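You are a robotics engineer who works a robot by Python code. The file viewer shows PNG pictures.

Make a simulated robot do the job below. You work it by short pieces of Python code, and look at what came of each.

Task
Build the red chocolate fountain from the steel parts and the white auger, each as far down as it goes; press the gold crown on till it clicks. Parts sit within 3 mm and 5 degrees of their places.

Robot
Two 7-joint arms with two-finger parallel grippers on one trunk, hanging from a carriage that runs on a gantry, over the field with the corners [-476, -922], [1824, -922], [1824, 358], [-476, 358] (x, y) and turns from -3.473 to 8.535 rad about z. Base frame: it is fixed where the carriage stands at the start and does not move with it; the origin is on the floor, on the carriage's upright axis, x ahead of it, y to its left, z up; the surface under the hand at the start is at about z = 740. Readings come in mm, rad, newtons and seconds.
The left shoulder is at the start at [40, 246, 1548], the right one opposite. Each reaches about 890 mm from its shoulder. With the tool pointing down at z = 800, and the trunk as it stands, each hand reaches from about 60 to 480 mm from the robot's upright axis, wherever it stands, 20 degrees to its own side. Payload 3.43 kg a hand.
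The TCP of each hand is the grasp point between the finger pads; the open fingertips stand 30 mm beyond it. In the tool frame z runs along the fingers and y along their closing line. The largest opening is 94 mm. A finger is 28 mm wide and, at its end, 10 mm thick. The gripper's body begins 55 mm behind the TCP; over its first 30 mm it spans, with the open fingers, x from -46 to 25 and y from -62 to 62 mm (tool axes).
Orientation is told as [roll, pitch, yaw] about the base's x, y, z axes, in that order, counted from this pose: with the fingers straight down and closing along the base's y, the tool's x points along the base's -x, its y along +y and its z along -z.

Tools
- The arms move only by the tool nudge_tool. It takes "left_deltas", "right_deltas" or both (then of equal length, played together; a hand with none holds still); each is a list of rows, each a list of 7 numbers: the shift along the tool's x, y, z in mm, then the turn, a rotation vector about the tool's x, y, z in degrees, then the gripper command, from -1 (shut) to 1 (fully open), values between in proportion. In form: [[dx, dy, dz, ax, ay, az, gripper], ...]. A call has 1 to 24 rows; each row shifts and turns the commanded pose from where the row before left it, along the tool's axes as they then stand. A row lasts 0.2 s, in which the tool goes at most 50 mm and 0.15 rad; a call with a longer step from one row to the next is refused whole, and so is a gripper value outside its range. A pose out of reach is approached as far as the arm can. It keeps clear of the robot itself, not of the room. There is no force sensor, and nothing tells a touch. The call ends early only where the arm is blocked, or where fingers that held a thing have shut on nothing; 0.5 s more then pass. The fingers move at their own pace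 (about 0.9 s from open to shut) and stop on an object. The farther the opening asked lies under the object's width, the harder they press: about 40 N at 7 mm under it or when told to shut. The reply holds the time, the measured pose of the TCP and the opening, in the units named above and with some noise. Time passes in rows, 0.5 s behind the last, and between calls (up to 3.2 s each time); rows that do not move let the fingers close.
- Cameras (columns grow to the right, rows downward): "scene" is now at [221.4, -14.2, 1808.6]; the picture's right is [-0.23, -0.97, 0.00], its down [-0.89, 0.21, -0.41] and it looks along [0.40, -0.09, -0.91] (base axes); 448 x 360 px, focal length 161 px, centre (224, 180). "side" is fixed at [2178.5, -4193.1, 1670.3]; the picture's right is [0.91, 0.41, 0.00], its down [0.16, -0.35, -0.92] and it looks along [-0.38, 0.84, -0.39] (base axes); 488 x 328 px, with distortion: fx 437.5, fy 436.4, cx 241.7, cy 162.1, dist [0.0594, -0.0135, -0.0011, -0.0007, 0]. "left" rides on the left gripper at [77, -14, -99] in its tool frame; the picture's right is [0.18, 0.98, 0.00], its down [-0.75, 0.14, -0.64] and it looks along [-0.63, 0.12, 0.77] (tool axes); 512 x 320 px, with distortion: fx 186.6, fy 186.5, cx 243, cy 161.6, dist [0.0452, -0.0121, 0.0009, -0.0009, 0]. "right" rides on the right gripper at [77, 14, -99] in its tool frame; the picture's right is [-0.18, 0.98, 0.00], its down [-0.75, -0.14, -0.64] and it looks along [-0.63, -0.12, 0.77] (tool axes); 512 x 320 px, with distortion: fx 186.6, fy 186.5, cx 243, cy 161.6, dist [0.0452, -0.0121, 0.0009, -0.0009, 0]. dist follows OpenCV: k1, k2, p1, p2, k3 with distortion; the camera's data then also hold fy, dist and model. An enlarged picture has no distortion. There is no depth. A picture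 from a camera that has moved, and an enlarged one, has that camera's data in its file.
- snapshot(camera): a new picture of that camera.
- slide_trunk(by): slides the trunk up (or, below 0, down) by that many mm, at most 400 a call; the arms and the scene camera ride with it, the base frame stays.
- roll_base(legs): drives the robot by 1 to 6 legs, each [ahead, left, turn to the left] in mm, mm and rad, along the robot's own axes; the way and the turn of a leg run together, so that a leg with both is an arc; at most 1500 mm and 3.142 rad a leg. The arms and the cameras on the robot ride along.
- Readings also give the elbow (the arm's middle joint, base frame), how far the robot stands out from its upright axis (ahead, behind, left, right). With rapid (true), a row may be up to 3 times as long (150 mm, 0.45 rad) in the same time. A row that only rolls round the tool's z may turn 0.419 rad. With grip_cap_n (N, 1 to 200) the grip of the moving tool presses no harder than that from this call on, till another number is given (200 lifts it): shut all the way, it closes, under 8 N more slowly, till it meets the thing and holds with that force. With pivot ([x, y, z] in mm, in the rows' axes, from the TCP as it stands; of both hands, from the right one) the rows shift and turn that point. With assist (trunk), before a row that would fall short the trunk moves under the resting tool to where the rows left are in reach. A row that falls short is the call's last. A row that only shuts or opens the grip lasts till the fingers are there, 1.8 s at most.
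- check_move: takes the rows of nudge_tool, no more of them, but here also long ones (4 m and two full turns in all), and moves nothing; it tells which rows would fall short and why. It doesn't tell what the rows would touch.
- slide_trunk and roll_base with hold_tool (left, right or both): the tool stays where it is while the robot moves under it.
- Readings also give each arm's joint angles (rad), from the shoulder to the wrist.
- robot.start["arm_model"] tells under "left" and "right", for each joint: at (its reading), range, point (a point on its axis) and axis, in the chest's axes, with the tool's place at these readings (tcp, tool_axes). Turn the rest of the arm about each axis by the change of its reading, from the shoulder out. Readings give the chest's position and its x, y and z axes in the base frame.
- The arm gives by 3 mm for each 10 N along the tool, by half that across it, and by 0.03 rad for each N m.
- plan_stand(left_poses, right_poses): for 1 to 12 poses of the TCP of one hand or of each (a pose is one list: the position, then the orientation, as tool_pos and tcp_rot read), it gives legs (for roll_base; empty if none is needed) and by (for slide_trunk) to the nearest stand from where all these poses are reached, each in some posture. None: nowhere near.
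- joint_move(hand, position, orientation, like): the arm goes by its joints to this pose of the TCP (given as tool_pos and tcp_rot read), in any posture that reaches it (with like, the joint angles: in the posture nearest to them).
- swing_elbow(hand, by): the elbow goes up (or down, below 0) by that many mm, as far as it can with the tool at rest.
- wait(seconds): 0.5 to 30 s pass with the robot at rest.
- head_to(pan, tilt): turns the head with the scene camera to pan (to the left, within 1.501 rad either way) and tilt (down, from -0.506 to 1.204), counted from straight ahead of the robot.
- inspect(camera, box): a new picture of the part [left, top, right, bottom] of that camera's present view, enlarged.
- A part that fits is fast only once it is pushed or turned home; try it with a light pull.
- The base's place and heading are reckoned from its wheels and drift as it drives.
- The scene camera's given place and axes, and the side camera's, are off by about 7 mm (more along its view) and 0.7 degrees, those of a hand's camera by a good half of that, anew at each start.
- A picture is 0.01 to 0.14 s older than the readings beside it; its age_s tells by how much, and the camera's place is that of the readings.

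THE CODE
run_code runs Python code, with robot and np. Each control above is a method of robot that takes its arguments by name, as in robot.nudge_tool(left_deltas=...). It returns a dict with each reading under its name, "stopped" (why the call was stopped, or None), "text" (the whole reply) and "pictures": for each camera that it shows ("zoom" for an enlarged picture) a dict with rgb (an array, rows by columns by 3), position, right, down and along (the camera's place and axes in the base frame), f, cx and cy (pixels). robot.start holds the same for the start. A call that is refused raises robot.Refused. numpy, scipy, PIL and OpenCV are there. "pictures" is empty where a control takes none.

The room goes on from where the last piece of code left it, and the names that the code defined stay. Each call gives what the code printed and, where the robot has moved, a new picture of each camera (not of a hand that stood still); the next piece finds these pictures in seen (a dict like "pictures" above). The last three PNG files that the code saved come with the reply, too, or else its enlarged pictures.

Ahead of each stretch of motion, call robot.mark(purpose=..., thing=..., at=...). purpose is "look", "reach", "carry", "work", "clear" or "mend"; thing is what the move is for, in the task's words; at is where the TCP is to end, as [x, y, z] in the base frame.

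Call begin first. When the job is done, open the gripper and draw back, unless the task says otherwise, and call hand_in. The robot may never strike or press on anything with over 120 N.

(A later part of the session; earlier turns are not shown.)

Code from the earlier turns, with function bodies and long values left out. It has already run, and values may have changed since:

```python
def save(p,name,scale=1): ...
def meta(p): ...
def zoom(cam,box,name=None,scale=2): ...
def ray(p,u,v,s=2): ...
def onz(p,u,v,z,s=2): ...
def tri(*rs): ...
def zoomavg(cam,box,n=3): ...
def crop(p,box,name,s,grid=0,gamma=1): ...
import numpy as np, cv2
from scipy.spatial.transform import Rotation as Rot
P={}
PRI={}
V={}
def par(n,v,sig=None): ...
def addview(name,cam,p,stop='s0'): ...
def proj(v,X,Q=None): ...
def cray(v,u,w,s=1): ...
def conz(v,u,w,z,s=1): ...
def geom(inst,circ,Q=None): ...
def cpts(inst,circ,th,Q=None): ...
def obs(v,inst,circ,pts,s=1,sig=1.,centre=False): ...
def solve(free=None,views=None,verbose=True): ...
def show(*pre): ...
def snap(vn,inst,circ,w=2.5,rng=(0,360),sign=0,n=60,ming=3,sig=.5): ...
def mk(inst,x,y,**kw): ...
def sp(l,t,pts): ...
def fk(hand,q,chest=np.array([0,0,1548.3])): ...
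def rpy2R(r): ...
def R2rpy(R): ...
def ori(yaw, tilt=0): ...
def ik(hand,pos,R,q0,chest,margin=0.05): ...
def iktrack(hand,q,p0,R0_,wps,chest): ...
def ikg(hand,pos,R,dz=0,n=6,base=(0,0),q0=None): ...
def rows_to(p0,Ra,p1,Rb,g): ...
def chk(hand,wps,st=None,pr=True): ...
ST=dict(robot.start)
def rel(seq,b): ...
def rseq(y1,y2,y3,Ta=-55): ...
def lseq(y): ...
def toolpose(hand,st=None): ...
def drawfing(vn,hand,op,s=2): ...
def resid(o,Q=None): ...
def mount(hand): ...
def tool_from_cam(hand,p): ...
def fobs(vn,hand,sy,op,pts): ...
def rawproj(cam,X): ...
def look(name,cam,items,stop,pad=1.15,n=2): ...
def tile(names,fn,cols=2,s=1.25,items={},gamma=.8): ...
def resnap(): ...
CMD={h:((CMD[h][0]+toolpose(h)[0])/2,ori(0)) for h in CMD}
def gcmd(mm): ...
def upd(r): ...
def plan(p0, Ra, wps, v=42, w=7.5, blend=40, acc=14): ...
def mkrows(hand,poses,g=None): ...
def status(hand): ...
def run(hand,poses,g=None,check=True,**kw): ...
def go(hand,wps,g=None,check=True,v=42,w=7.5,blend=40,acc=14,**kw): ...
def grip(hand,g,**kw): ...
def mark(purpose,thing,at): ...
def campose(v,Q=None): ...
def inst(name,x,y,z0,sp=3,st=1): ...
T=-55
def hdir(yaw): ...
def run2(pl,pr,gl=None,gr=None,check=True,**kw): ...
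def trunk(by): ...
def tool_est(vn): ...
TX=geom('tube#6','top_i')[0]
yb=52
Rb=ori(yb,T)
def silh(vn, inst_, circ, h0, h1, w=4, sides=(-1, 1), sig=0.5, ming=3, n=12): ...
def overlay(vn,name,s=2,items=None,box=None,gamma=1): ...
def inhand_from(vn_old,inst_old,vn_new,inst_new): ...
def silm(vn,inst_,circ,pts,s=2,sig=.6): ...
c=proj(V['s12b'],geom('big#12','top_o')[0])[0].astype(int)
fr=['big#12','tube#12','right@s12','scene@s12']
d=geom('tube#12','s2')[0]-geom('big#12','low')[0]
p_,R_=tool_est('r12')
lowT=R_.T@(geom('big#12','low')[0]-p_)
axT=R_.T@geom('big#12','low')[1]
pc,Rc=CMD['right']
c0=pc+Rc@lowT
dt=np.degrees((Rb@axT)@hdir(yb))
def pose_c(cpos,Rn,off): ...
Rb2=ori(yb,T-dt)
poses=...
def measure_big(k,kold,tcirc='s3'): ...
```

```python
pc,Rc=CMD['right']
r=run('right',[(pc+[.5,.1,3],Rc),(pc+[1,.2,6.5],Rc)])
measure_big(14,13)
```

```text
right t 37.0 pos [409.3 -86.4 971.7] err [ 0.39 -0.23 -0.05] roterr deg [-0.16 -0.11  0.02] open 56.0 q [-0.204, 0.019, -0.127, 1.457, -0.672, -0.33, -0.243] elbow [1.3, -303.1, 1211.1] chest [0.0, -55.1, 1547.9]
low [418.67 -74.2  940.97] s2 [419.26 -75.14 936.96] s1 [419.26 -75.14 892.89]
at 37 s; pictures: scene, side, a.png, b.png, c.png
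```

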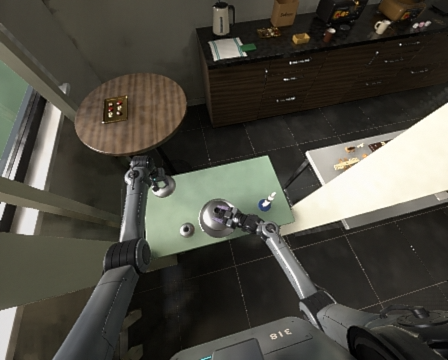

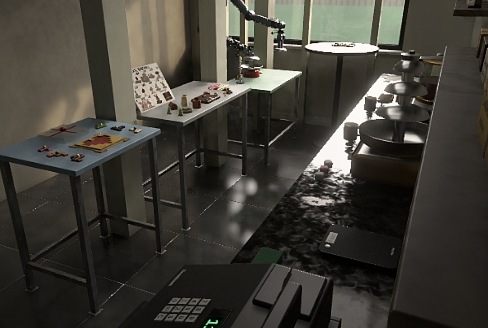

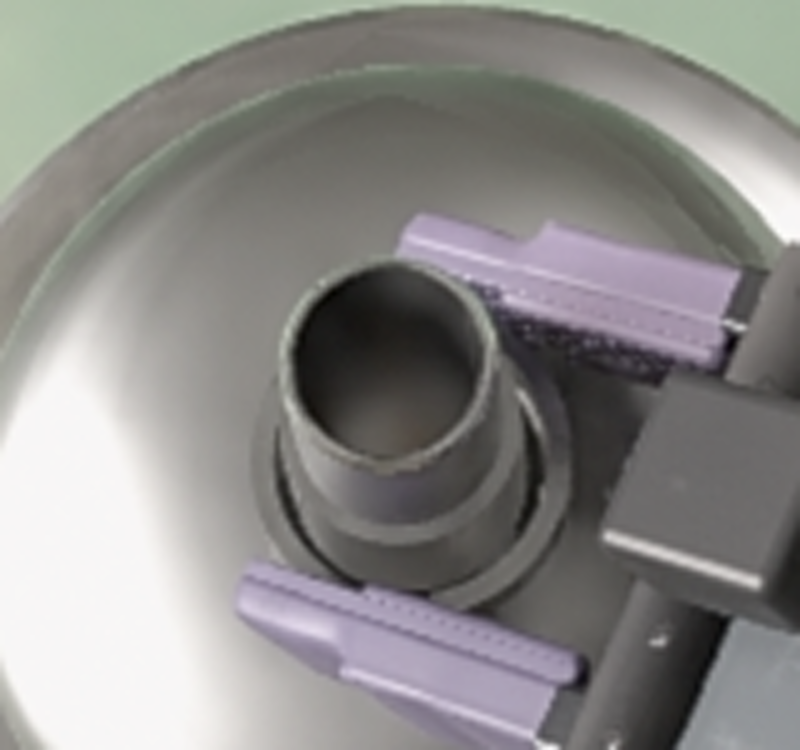

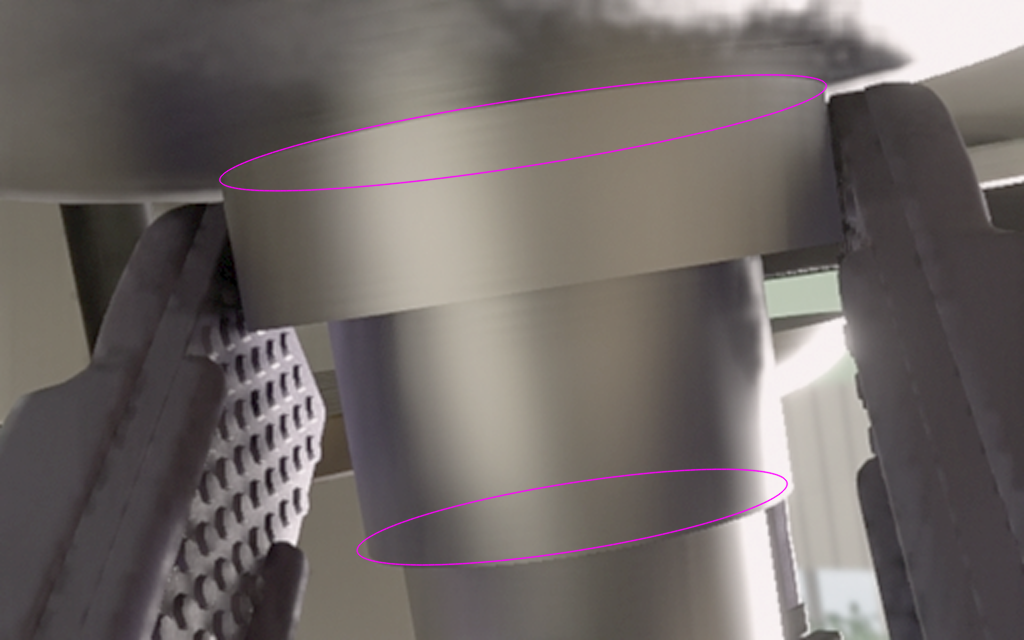

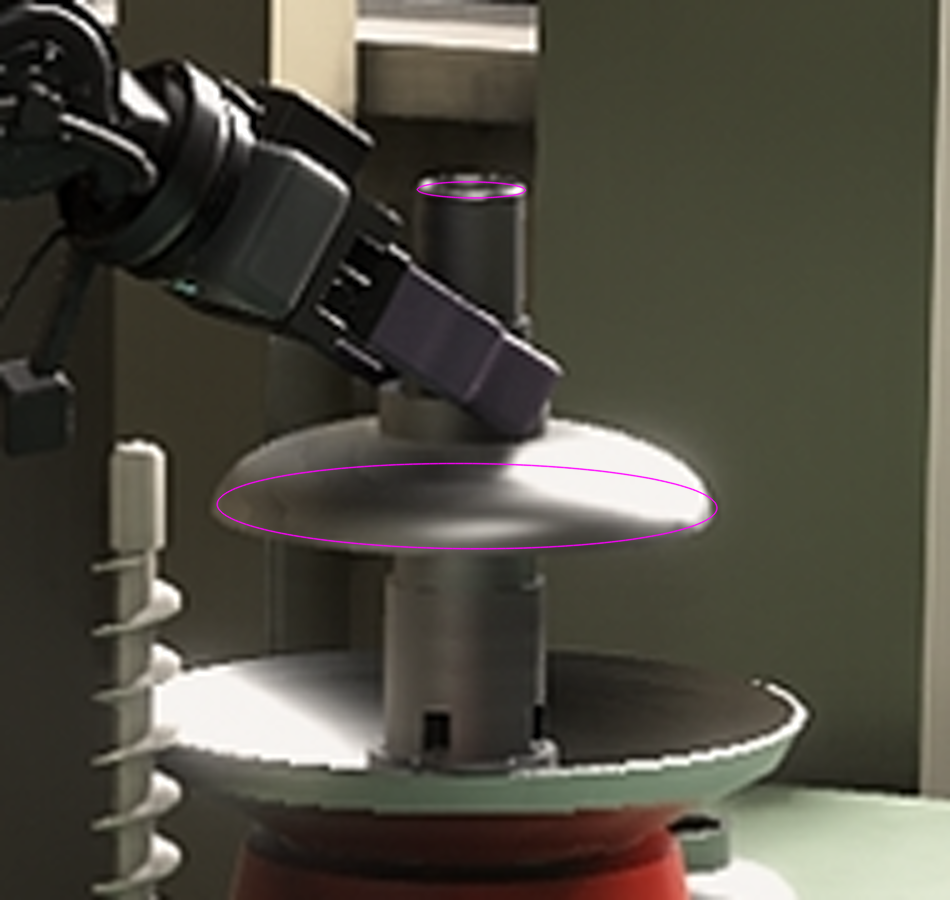

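```python
def fit_big(k,man):
    b=f'big#{k}'; t=f'tube#{k}'; rv=f'r{k}'; sv=f's{k}b'; dv=f'd{k}'
    for i in range(3): par(f'side@s{k}.p{i}',0,.5); par(f'side@s{k}.r{i}',0,.0001)
    fr=[b,t,f'right@s{k}',f'scene@s{k}',f'side@s{k}']; PRI[t+'.tx']=(0.03,.05);PRI[t+'.ty']=(0.03,.05)
    snap(rv,b,'neck',3,(170,300),0);snap(rv,b,'top_o',3,(170,300),0);silh(rv,b,'top_o',-12,-2,3,ming=1.5)
    silm(rv,t,'s3',man); solve(free=fr,verbose=False)
    for w in (3,1.5):
        silh(rv,t,'s3',-18,-2,2); snap(rv,t,'s3',w,(170,300),0)
        snap(rv,b,'neck',w,(170,300),0);snap(rv,b,'top_o',w,(170,300),0);silh(rv,b,'top_o',-12,-2,w,ming=1.5)
        snap(sv,b,'top_i',1.2,(90,130),1);snap(sv,b,'top_o',1.5,(-125,-60),-1)
        snap(sv,t,'top_i',1.5,(0,360),1); snap(sv,'base','rim',2,(-50,70))
        solve(free=fr,verbose=False)
    d=geom(t,'s2')[0]-geom(b,'low')[0]; print('no side: offset',d,'along',d@hdir(yb),'lat',d@hdir(yb+90))
    for w in (1.5,1):
        silh(dv,t,'s1',-38,-5,w,sig=.2); silh(dv,t,'ch',-25,-5,w,sig=.2); silh(dv,b,'top_o',-10,-3,w,sides=(-1,),sig=.2,n=5)
        solve(free=fr,verbose=False)
    show(*fr); d=geom(t,'s2')[0]-geom(b,'low')[0]; print('offset',d,'along',d@hdir(yb),'lat',d@hdir(yb+90))
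    c=proj(V[sv],geom(b,'top_o')[0])[0].astype(int)
    overlay(sv,'a.png',6,None,box=(c[0]-80,max(0,c[1]-90),c[0]+80,c[1]+60),gamma=.8); overlay(rv,'b.png',2,None,gamma=.6)
    overlay(dv,'c.png',7,[(b,'bot'),(b,'top_o'),(t,'ch')],box=(180,95,310,230)); return d
d=fit_big(14,[(329,335),(366,555),(763,270),(793,480)])
print(tool_est('r14')[0],CMD['right'][0])
```

```text
no side: offset [ 1.01  0.57 -3.44] along 1.0720885858694242 lat -0.44153402549754833
big#14 .x=418.09(0.26), .y=-75.28(0.30), .z0=916.54(0.12), .tx=0.24(0.11), .ty=-0.02(0.12)
tube#14 .x=419.20(0.26), .y=-74.76(0.32), .z0=816.31(0.10), .tx=0.04(0.04), .ty=0.04(0.05)
right@s14 .p0=-0.37(0.29), .r0=0.02(0.07), .p1=-0.39(0.20), .r1=-0.03(0.08), .p2=-1.19(0.29), .r2=0.02(0.07)
scene@s14 .p0=-0.22(0.41), .r0=0.00(0.02), .p1=-0.00(0.40), .r1=-0.01(0.03), .p2=-0.02(0.49), .r2=0.00(0.04)
side@s14 .p0=0.60(0.25), .r0=-0.00(0.00), .p1=0.00(0.50), .r1=0.00(0.00), .p2=0.00(0.50), .r2=0.00(0.00)
offset [ 1.08  0.63 -3.44] along 1.156132878898227 lat -0.46385571767986933
[408.17 -88.03 970.81] [408.91 -86.17 971.75]
at 37 s; pictures: a.png, b.png, c.png
```

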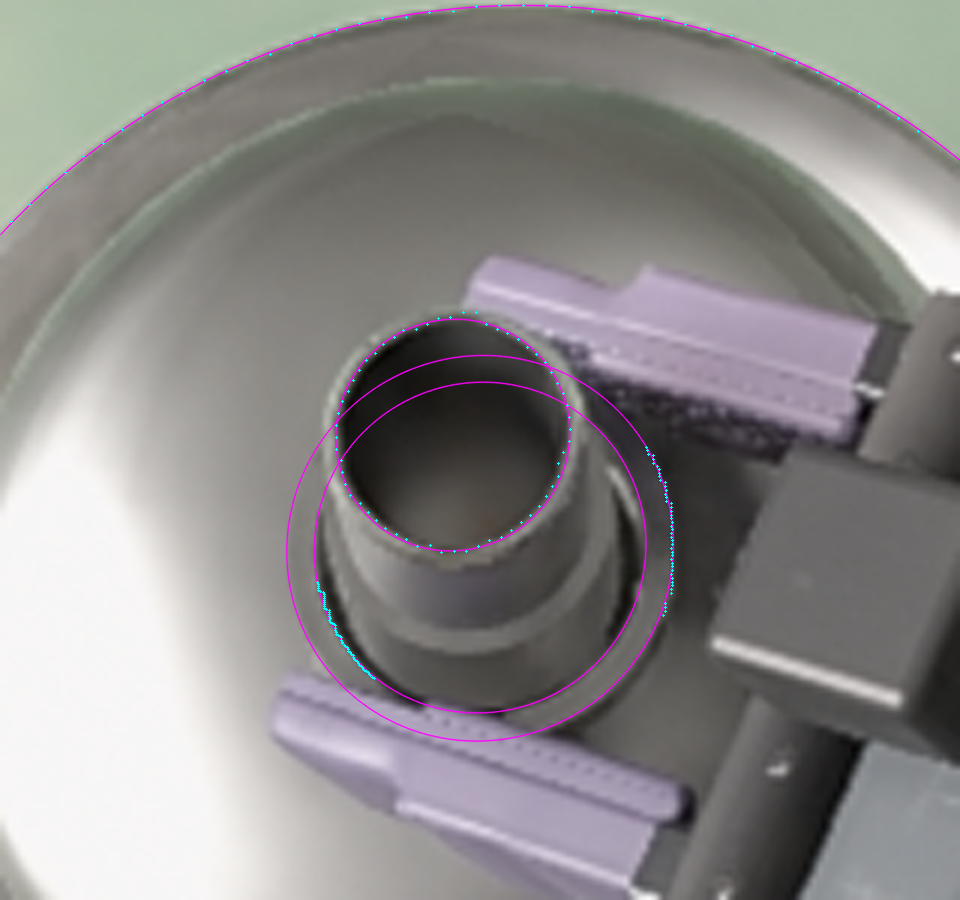

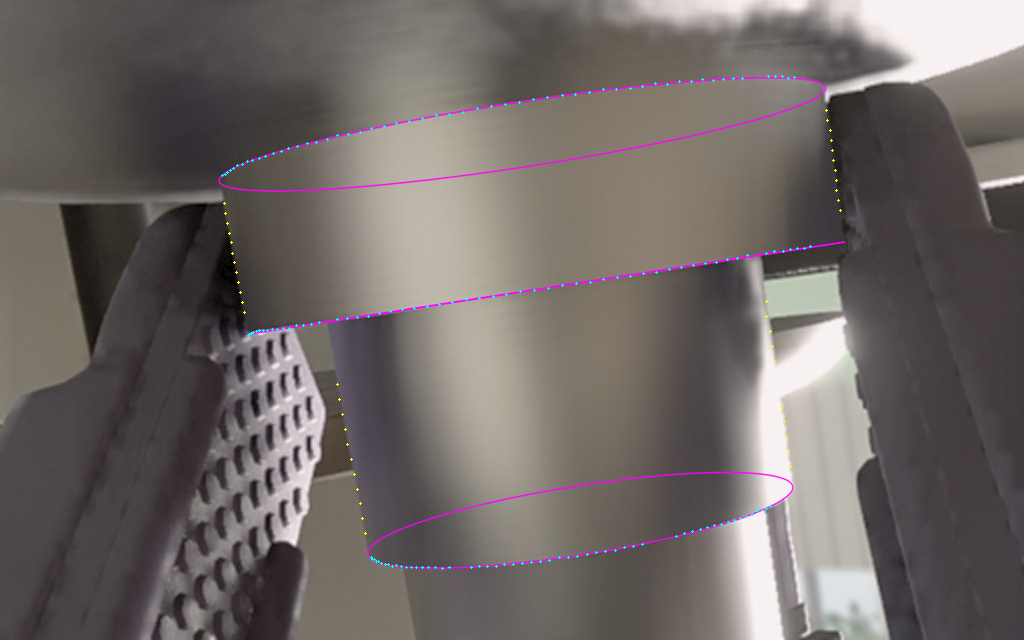

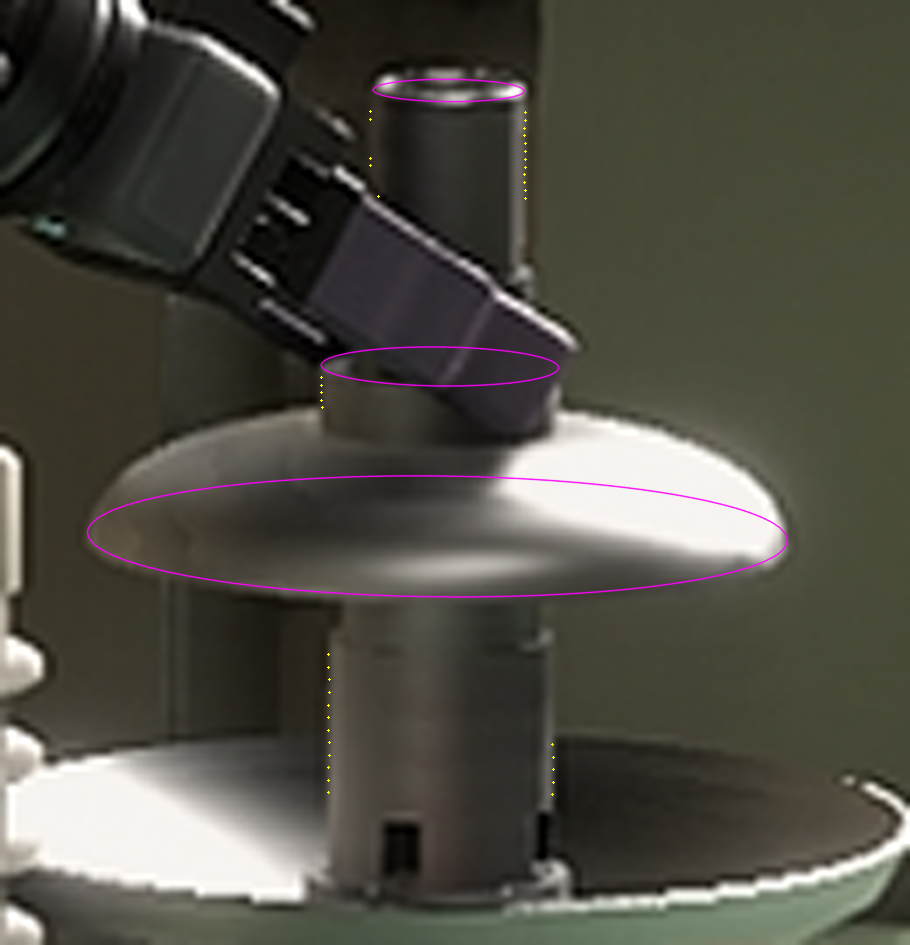

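```python
pc,Rc=CMD['right']
r=run('right',[(pc+[.5,.4,-1.4],Rc),(pc+[.7,.55,-2.6],Rc)])
measure_big(15,14)
```

```text
right t 37.8 pos [410.5 -87.  970.5] err [ 0.89 -1.38  1.35] roterr deg [-0.16 -0.11  0.02] open 56.0 q [-0.197, 0.019, -0.129, 1.445, -0.67, -0.325, -0.244] elbow [3.9, -302.3, 1211.3] chest [0.1, -55.1, 1548.0]
low [420.37 -73.84 939.42] s2 [419.26 -75.14 936.96] s1 [419.26 -75.14 892.89]
at 38 s; pictures: scene, side, a.png, b.png, c.png
```

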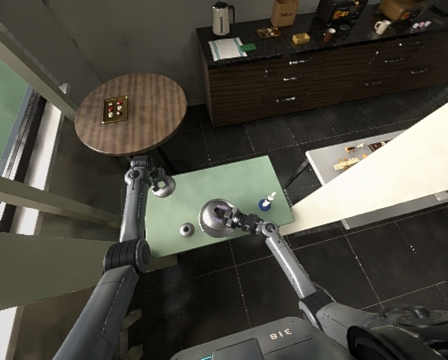

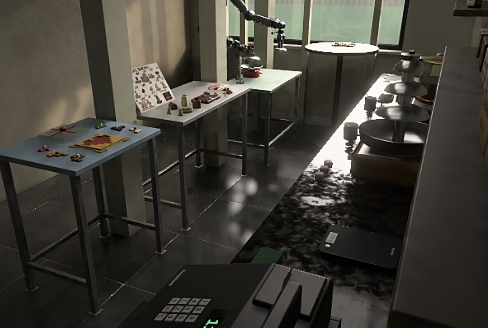

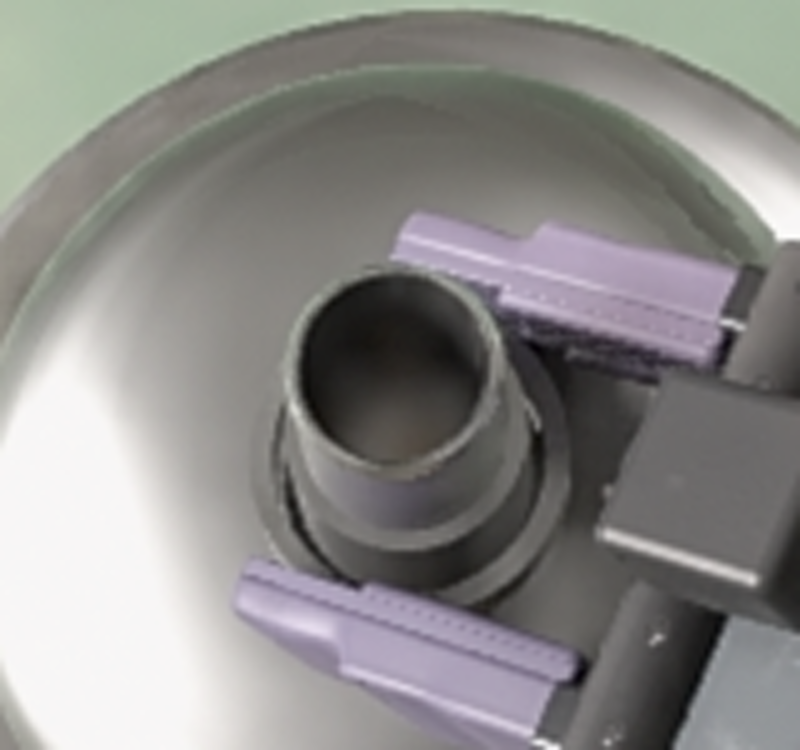

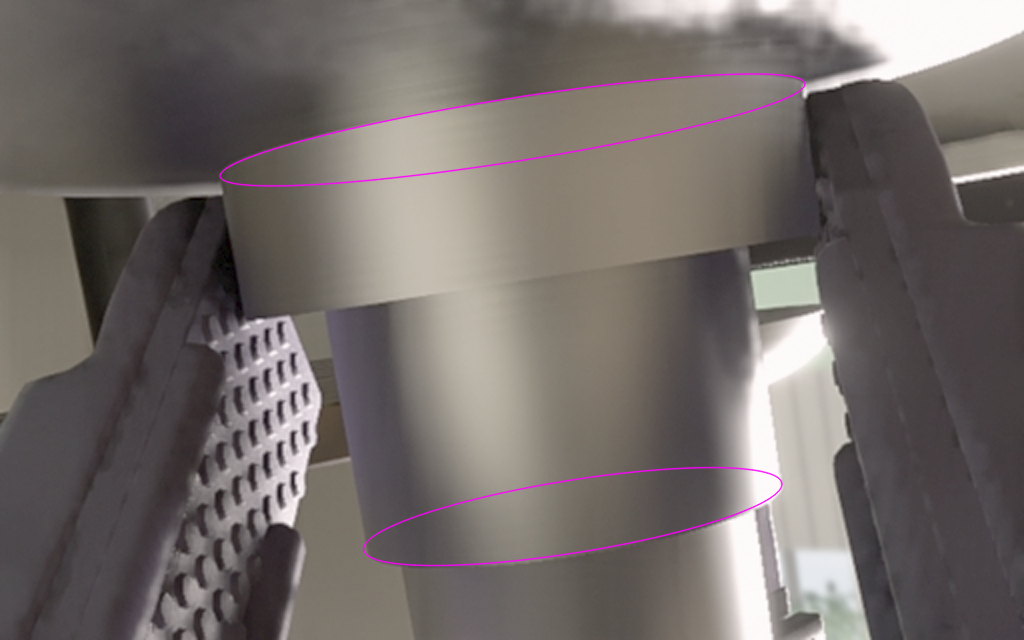

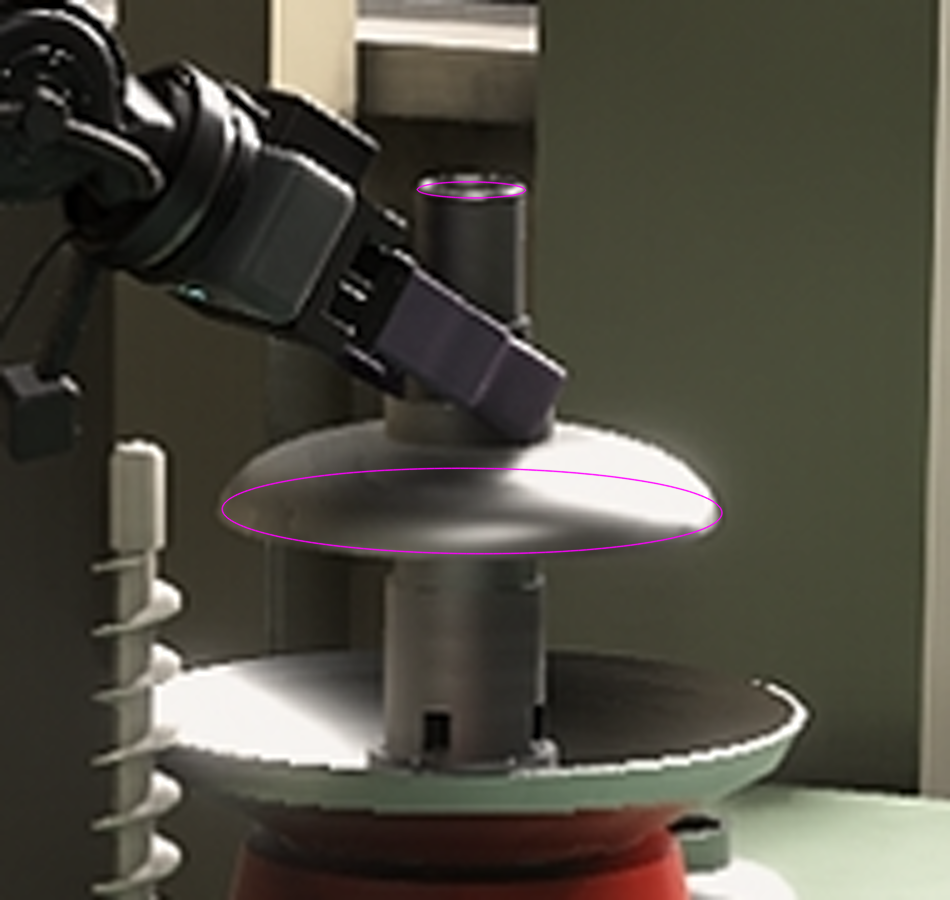

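```python
d=fit_big(15,[(327,320),(366,550),(750,258),(783,485)])
print(tool_est('r15')[0],CMD['right'][0])
```

```text
no side: offset [-0.43 -0.25 -1.96] along -0.4659031915185366 lat 0.1839983223032554
big#15 .x=419.55(0.26), .y=-74.60(0.30), .z0=915.07(0.13), .tx=0.24(0.12), .ty=-0.10(0.12)
tube#15 .x=419.13(0.26), .y=-74.99(0.31), .z0=816.30(0.10), .tx=0.03(0.04), .ty=0.04(0.05)
right@s15 .p0=0.03(0.29), .r0=0.02(0.07), .p1=-0.30(0.20), .r1=-0.00(0.08), .p2=-0.99(0.29), .r2=0.00(0.08)
scene@s15 .p0=-0.06(0.41), .r0=-0.00(0.02), .p1=0.00(0.40), .r1=-0.00(0.03), .p2=-0.01(0.49), .r2=0.00(0.04)
side@s15 .p0=0.53(0.25), .r0=-0.00(0.00), .p1=0.00(0.50), .r1=0.00(0.00), .p2=0.00(0.50), .r2=0.00(0.00)
offset [-0.45 -0.27 -1.98] along -0.49120832225455685 lat 0.18985965537259394
[409.71 -87.35 969.32] [409.61 -85.62 969.15]
at 38 s; pictures: a.png, b.png, c.png
```

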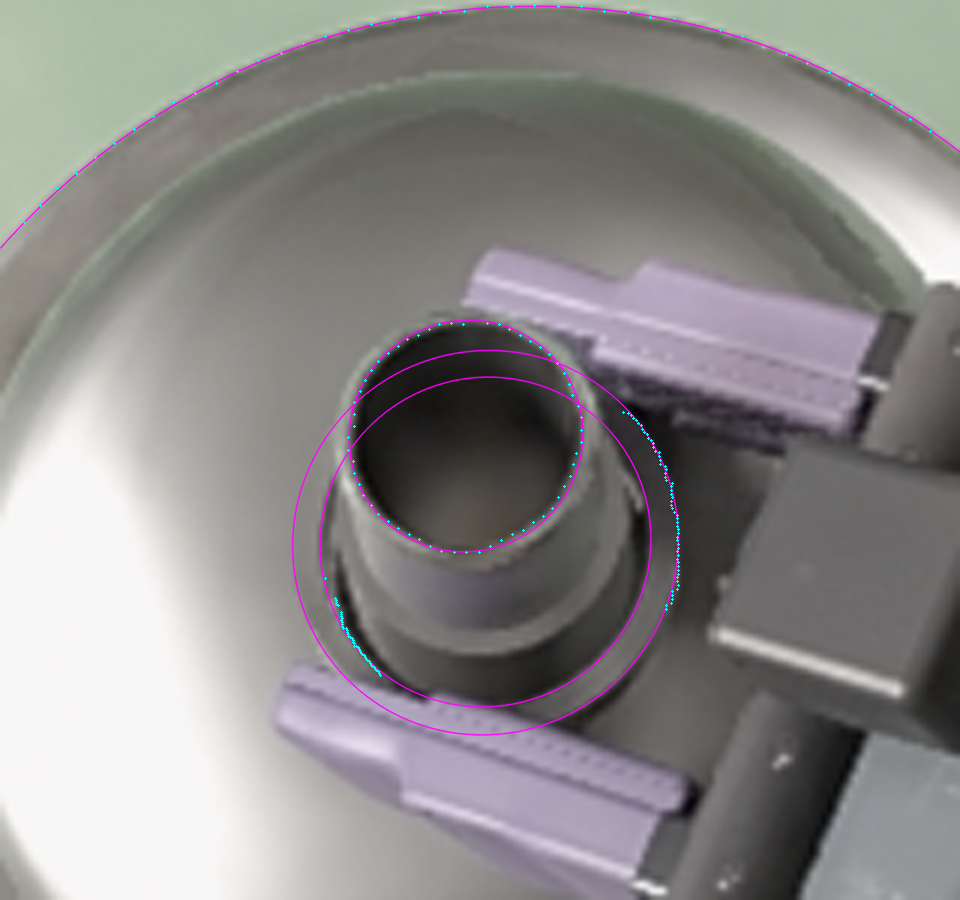

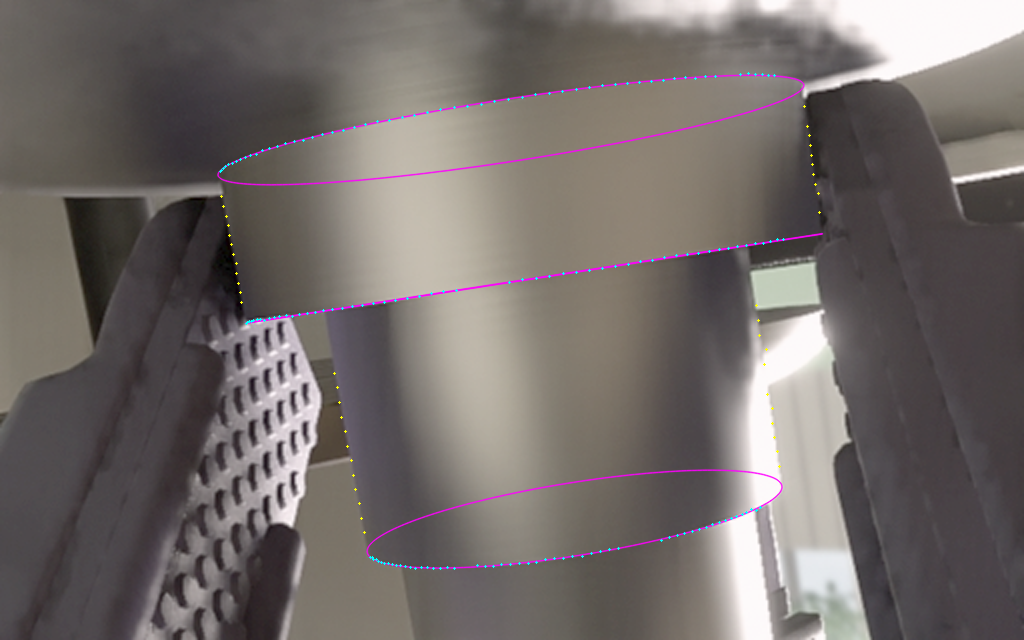

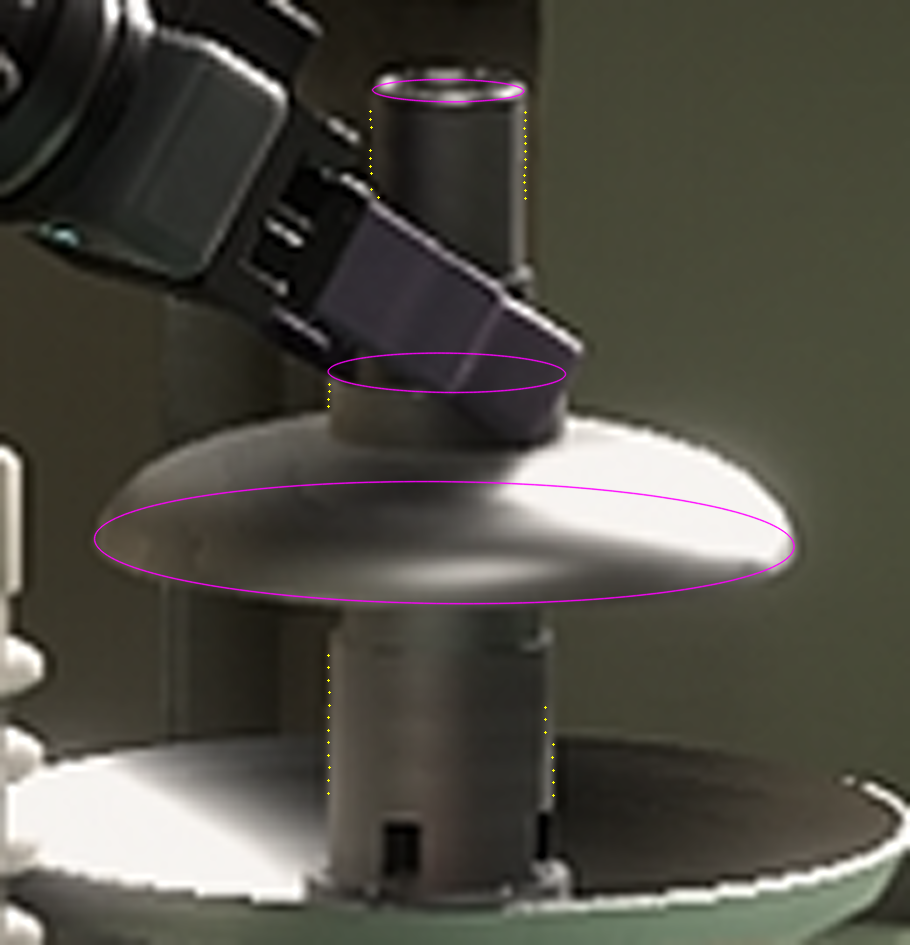

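```python
pc,Rc=CMD['right']
mark('carry','big steel tier',[409,-86,923])
r=run('right',[(pc+d_,Rc) for d_ in ([-.5,-.25,-.8],[-.7,-.3,-1.8],[-.8,-.3,-2.8],[-.8,-.3,-3.8],[-.8,-.3,-5])])
measure_big(16,15)
```

```text
right t 39.0 pos [410.2 -87.1 963.4] err [ 1.39 -1.18 -0.75] roterr deg [-0.07 -0.18  0.02] open 56.0 q [-0.194, 0.019, -0.131, 1.424, -0.665, -0.309, -0.257] elbow [5.8, -304.0, 1213.7] chest [0.0, -55.1, 1548.0]
low [419.47 -74.32 933.04] s2 [419.26 -75.14 936.96] s1 [419.26 -75.14 892.89]
at 39 s; pictures: scene, right, side, a.png, b.png, c.png
```

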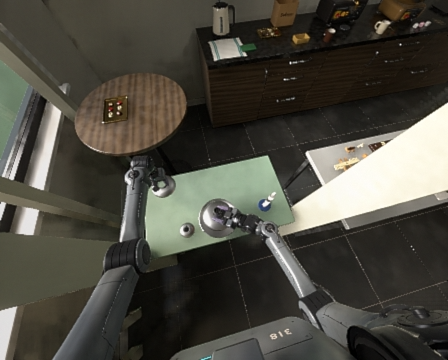

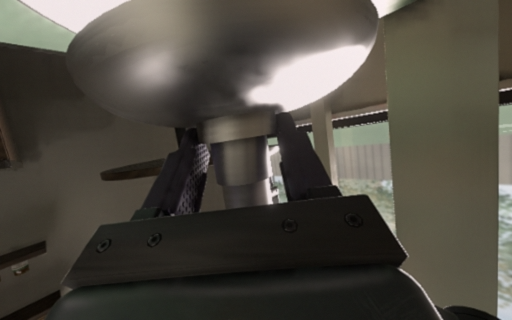

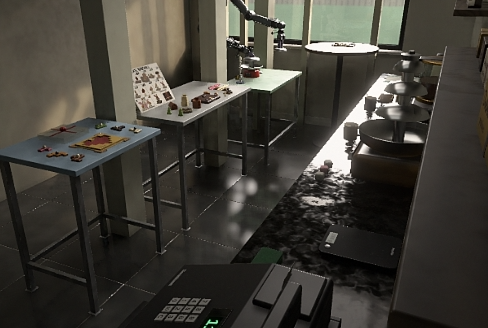

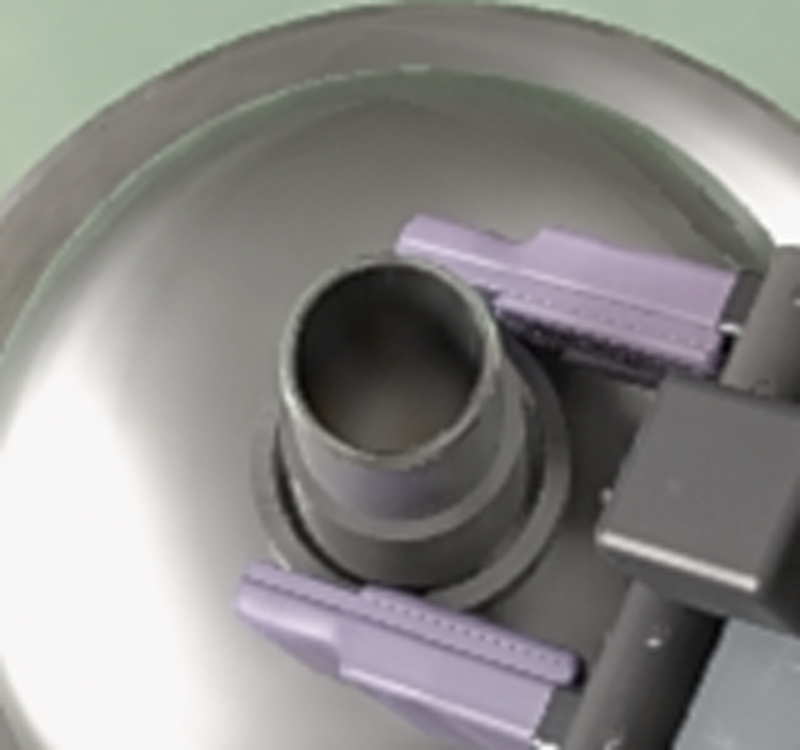

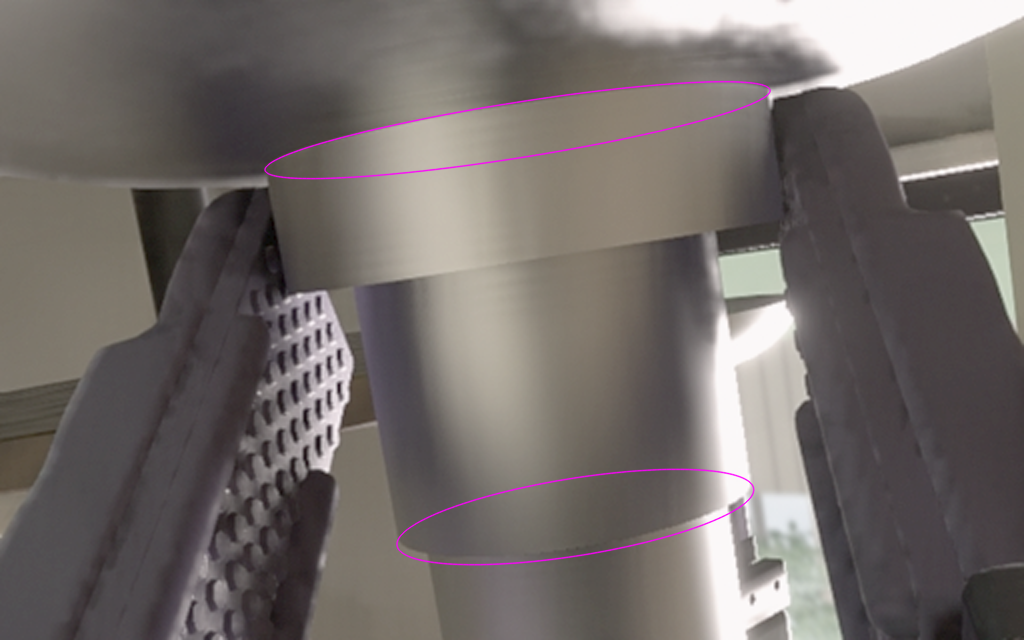

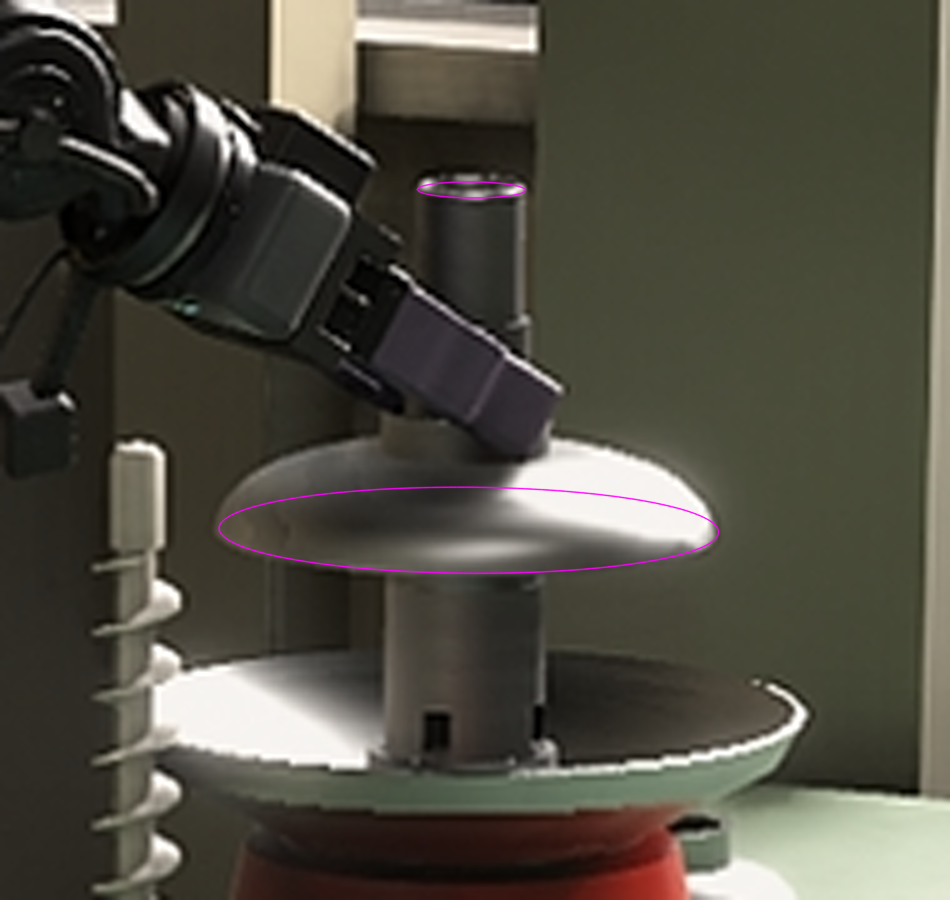

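```python
pc,Rc=CMD['right']
r=run('right',[(pc+[0,0,-d_],Rc) for d_ in (3,8,15,23,30,36,39.5,41.5)])
measure_big(17,16,'s2')
```

```text
right t 40.6 pos [409.2 -86.4 924.4] err [ 0.39 -0.48  1.75] roterr deg [ 0.03 -0.33  0.09] open 56.0 q [-0.14, 0.003, -0.124, 1.244, -0.649, -0.213, -0.344] elbow [24.1, -300.1, 1206.9] chest [-0.1, -55.1, 1549.3]
low [418.92 -74.24 894.83] s2 [419.26 -75.14 936.96] s1 [419.26 -75.14 892.89]
at 41 s; pictures: scene, right, side, a.png, b.png, c.png
```

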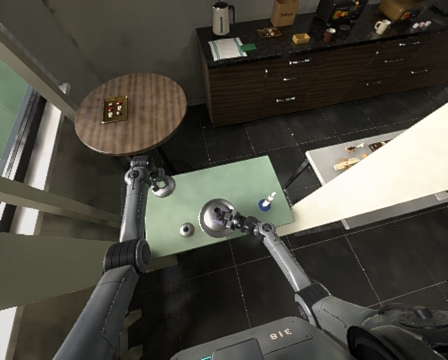

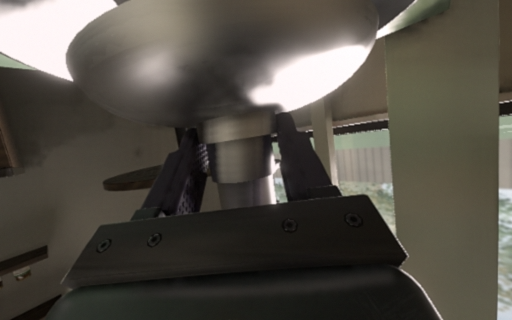

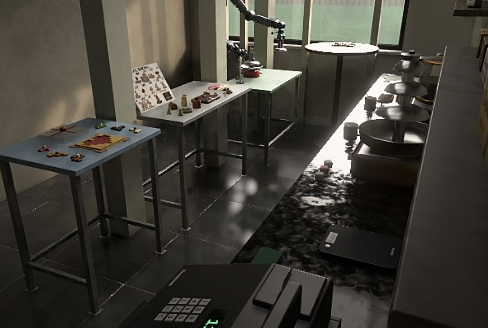

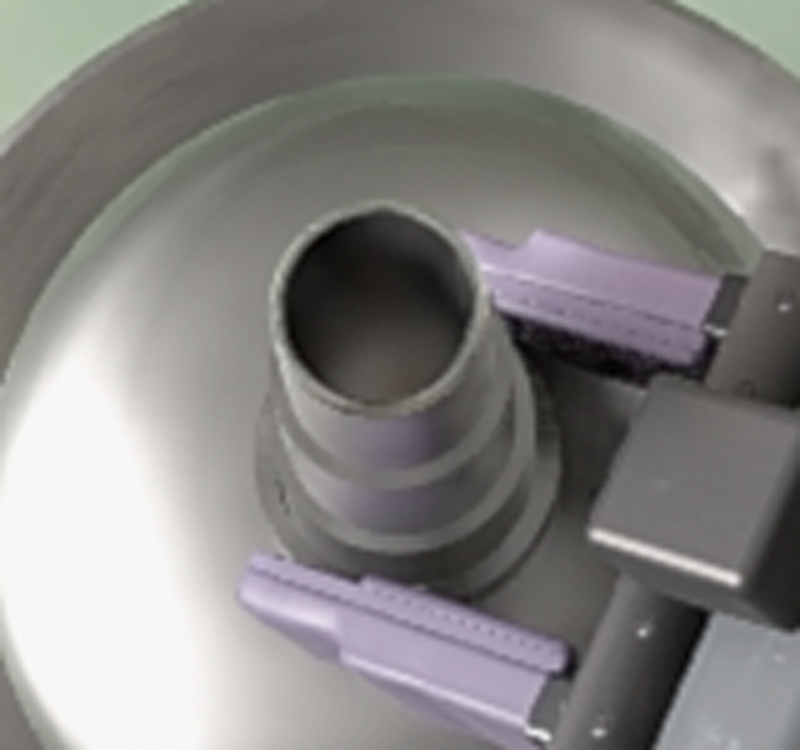

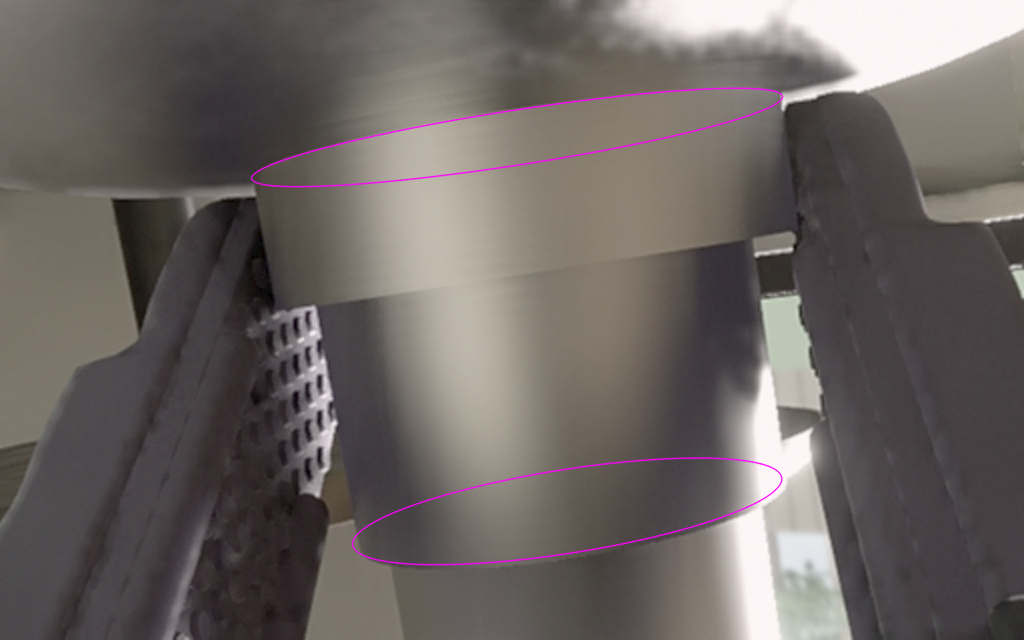

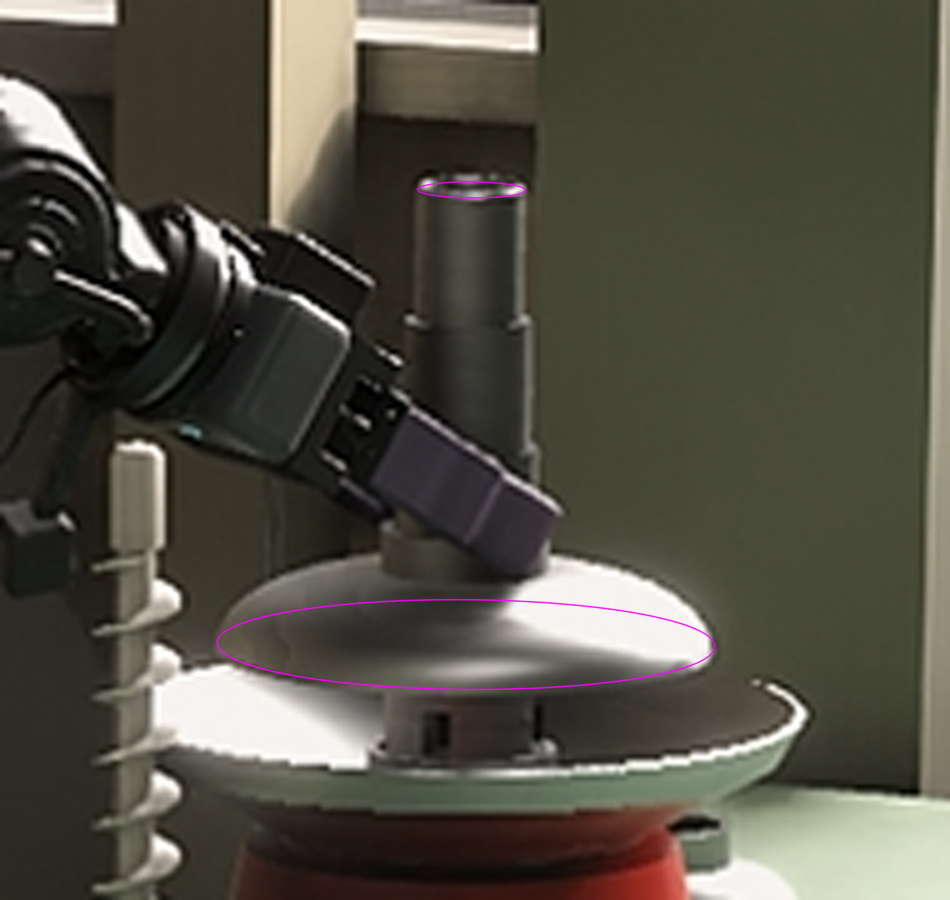

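```python
pc,Rc=CMD['right']
pe=pc-135*hdir(yb)+[0,0,75]
mark('clear','big steel tier',pe)
p1=pc+[0,0,1]
poses=[(pc,Rc)]+plan(pc,Rc,[(pc-35*hdir(yb)+[0,0,22],Rc),(pe,Rc)],acc=10)
r=run('right',poses,g=gcmd(74))
inst('tube#18',P['tube#6.x'],P['tube#6.y'],P['tube#6.z0'],.8,.05); PRI['tube#18.z0']=(P['tube#6.z0'],.1)
inst('big#18',P['tube#6.x'],P['tube#6.y'],870.2,2,2)
look('s18b','scene',[('base','rim'),('tube#18','ch')],'s18',n=3); look('r18','right',[('big#18','bot'),('tube#18','ch')],'s18')
# held middle tier in the left hand
p_,R_=toolpose('left'); inst('mid#18',p_[0]+1,p_[1],p_[2]-32.5-22.8,3,2)
look('l18','left',[('mid#18','top_o'),('mid#18','neck')],'s18')
inhand_from('l9m','mid','l18','mid#18') if 'mid.z0' in P else None
tile(['s18b','r18','l18'],'a.png',items={'s18b':[('big#18','bot'),('tube#18','ch')],'r18':[('big#18','bot'),('big#18','top_o'),('tube#18','ch'),('tube#18','s2'),('tube#18','s3')],'l18':[('mid#18','top_i'),('mid#18','low')]})
```

```text
right t 43.3 pos [ 326.9 -192.   998.3] err [1.2  0.3  0.65] roterr deg [0.08 0.1  0.1 ] open 74.1 q [-0.461, 0.188, 0.047, 1.733, -0.853, -0.227, -0.108] elbow [-79.0, -366.2, 1236.7] chest [-0.0, -55.1, 1549.3]
at 43 s; pictures: scene, right, side, a.png
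```

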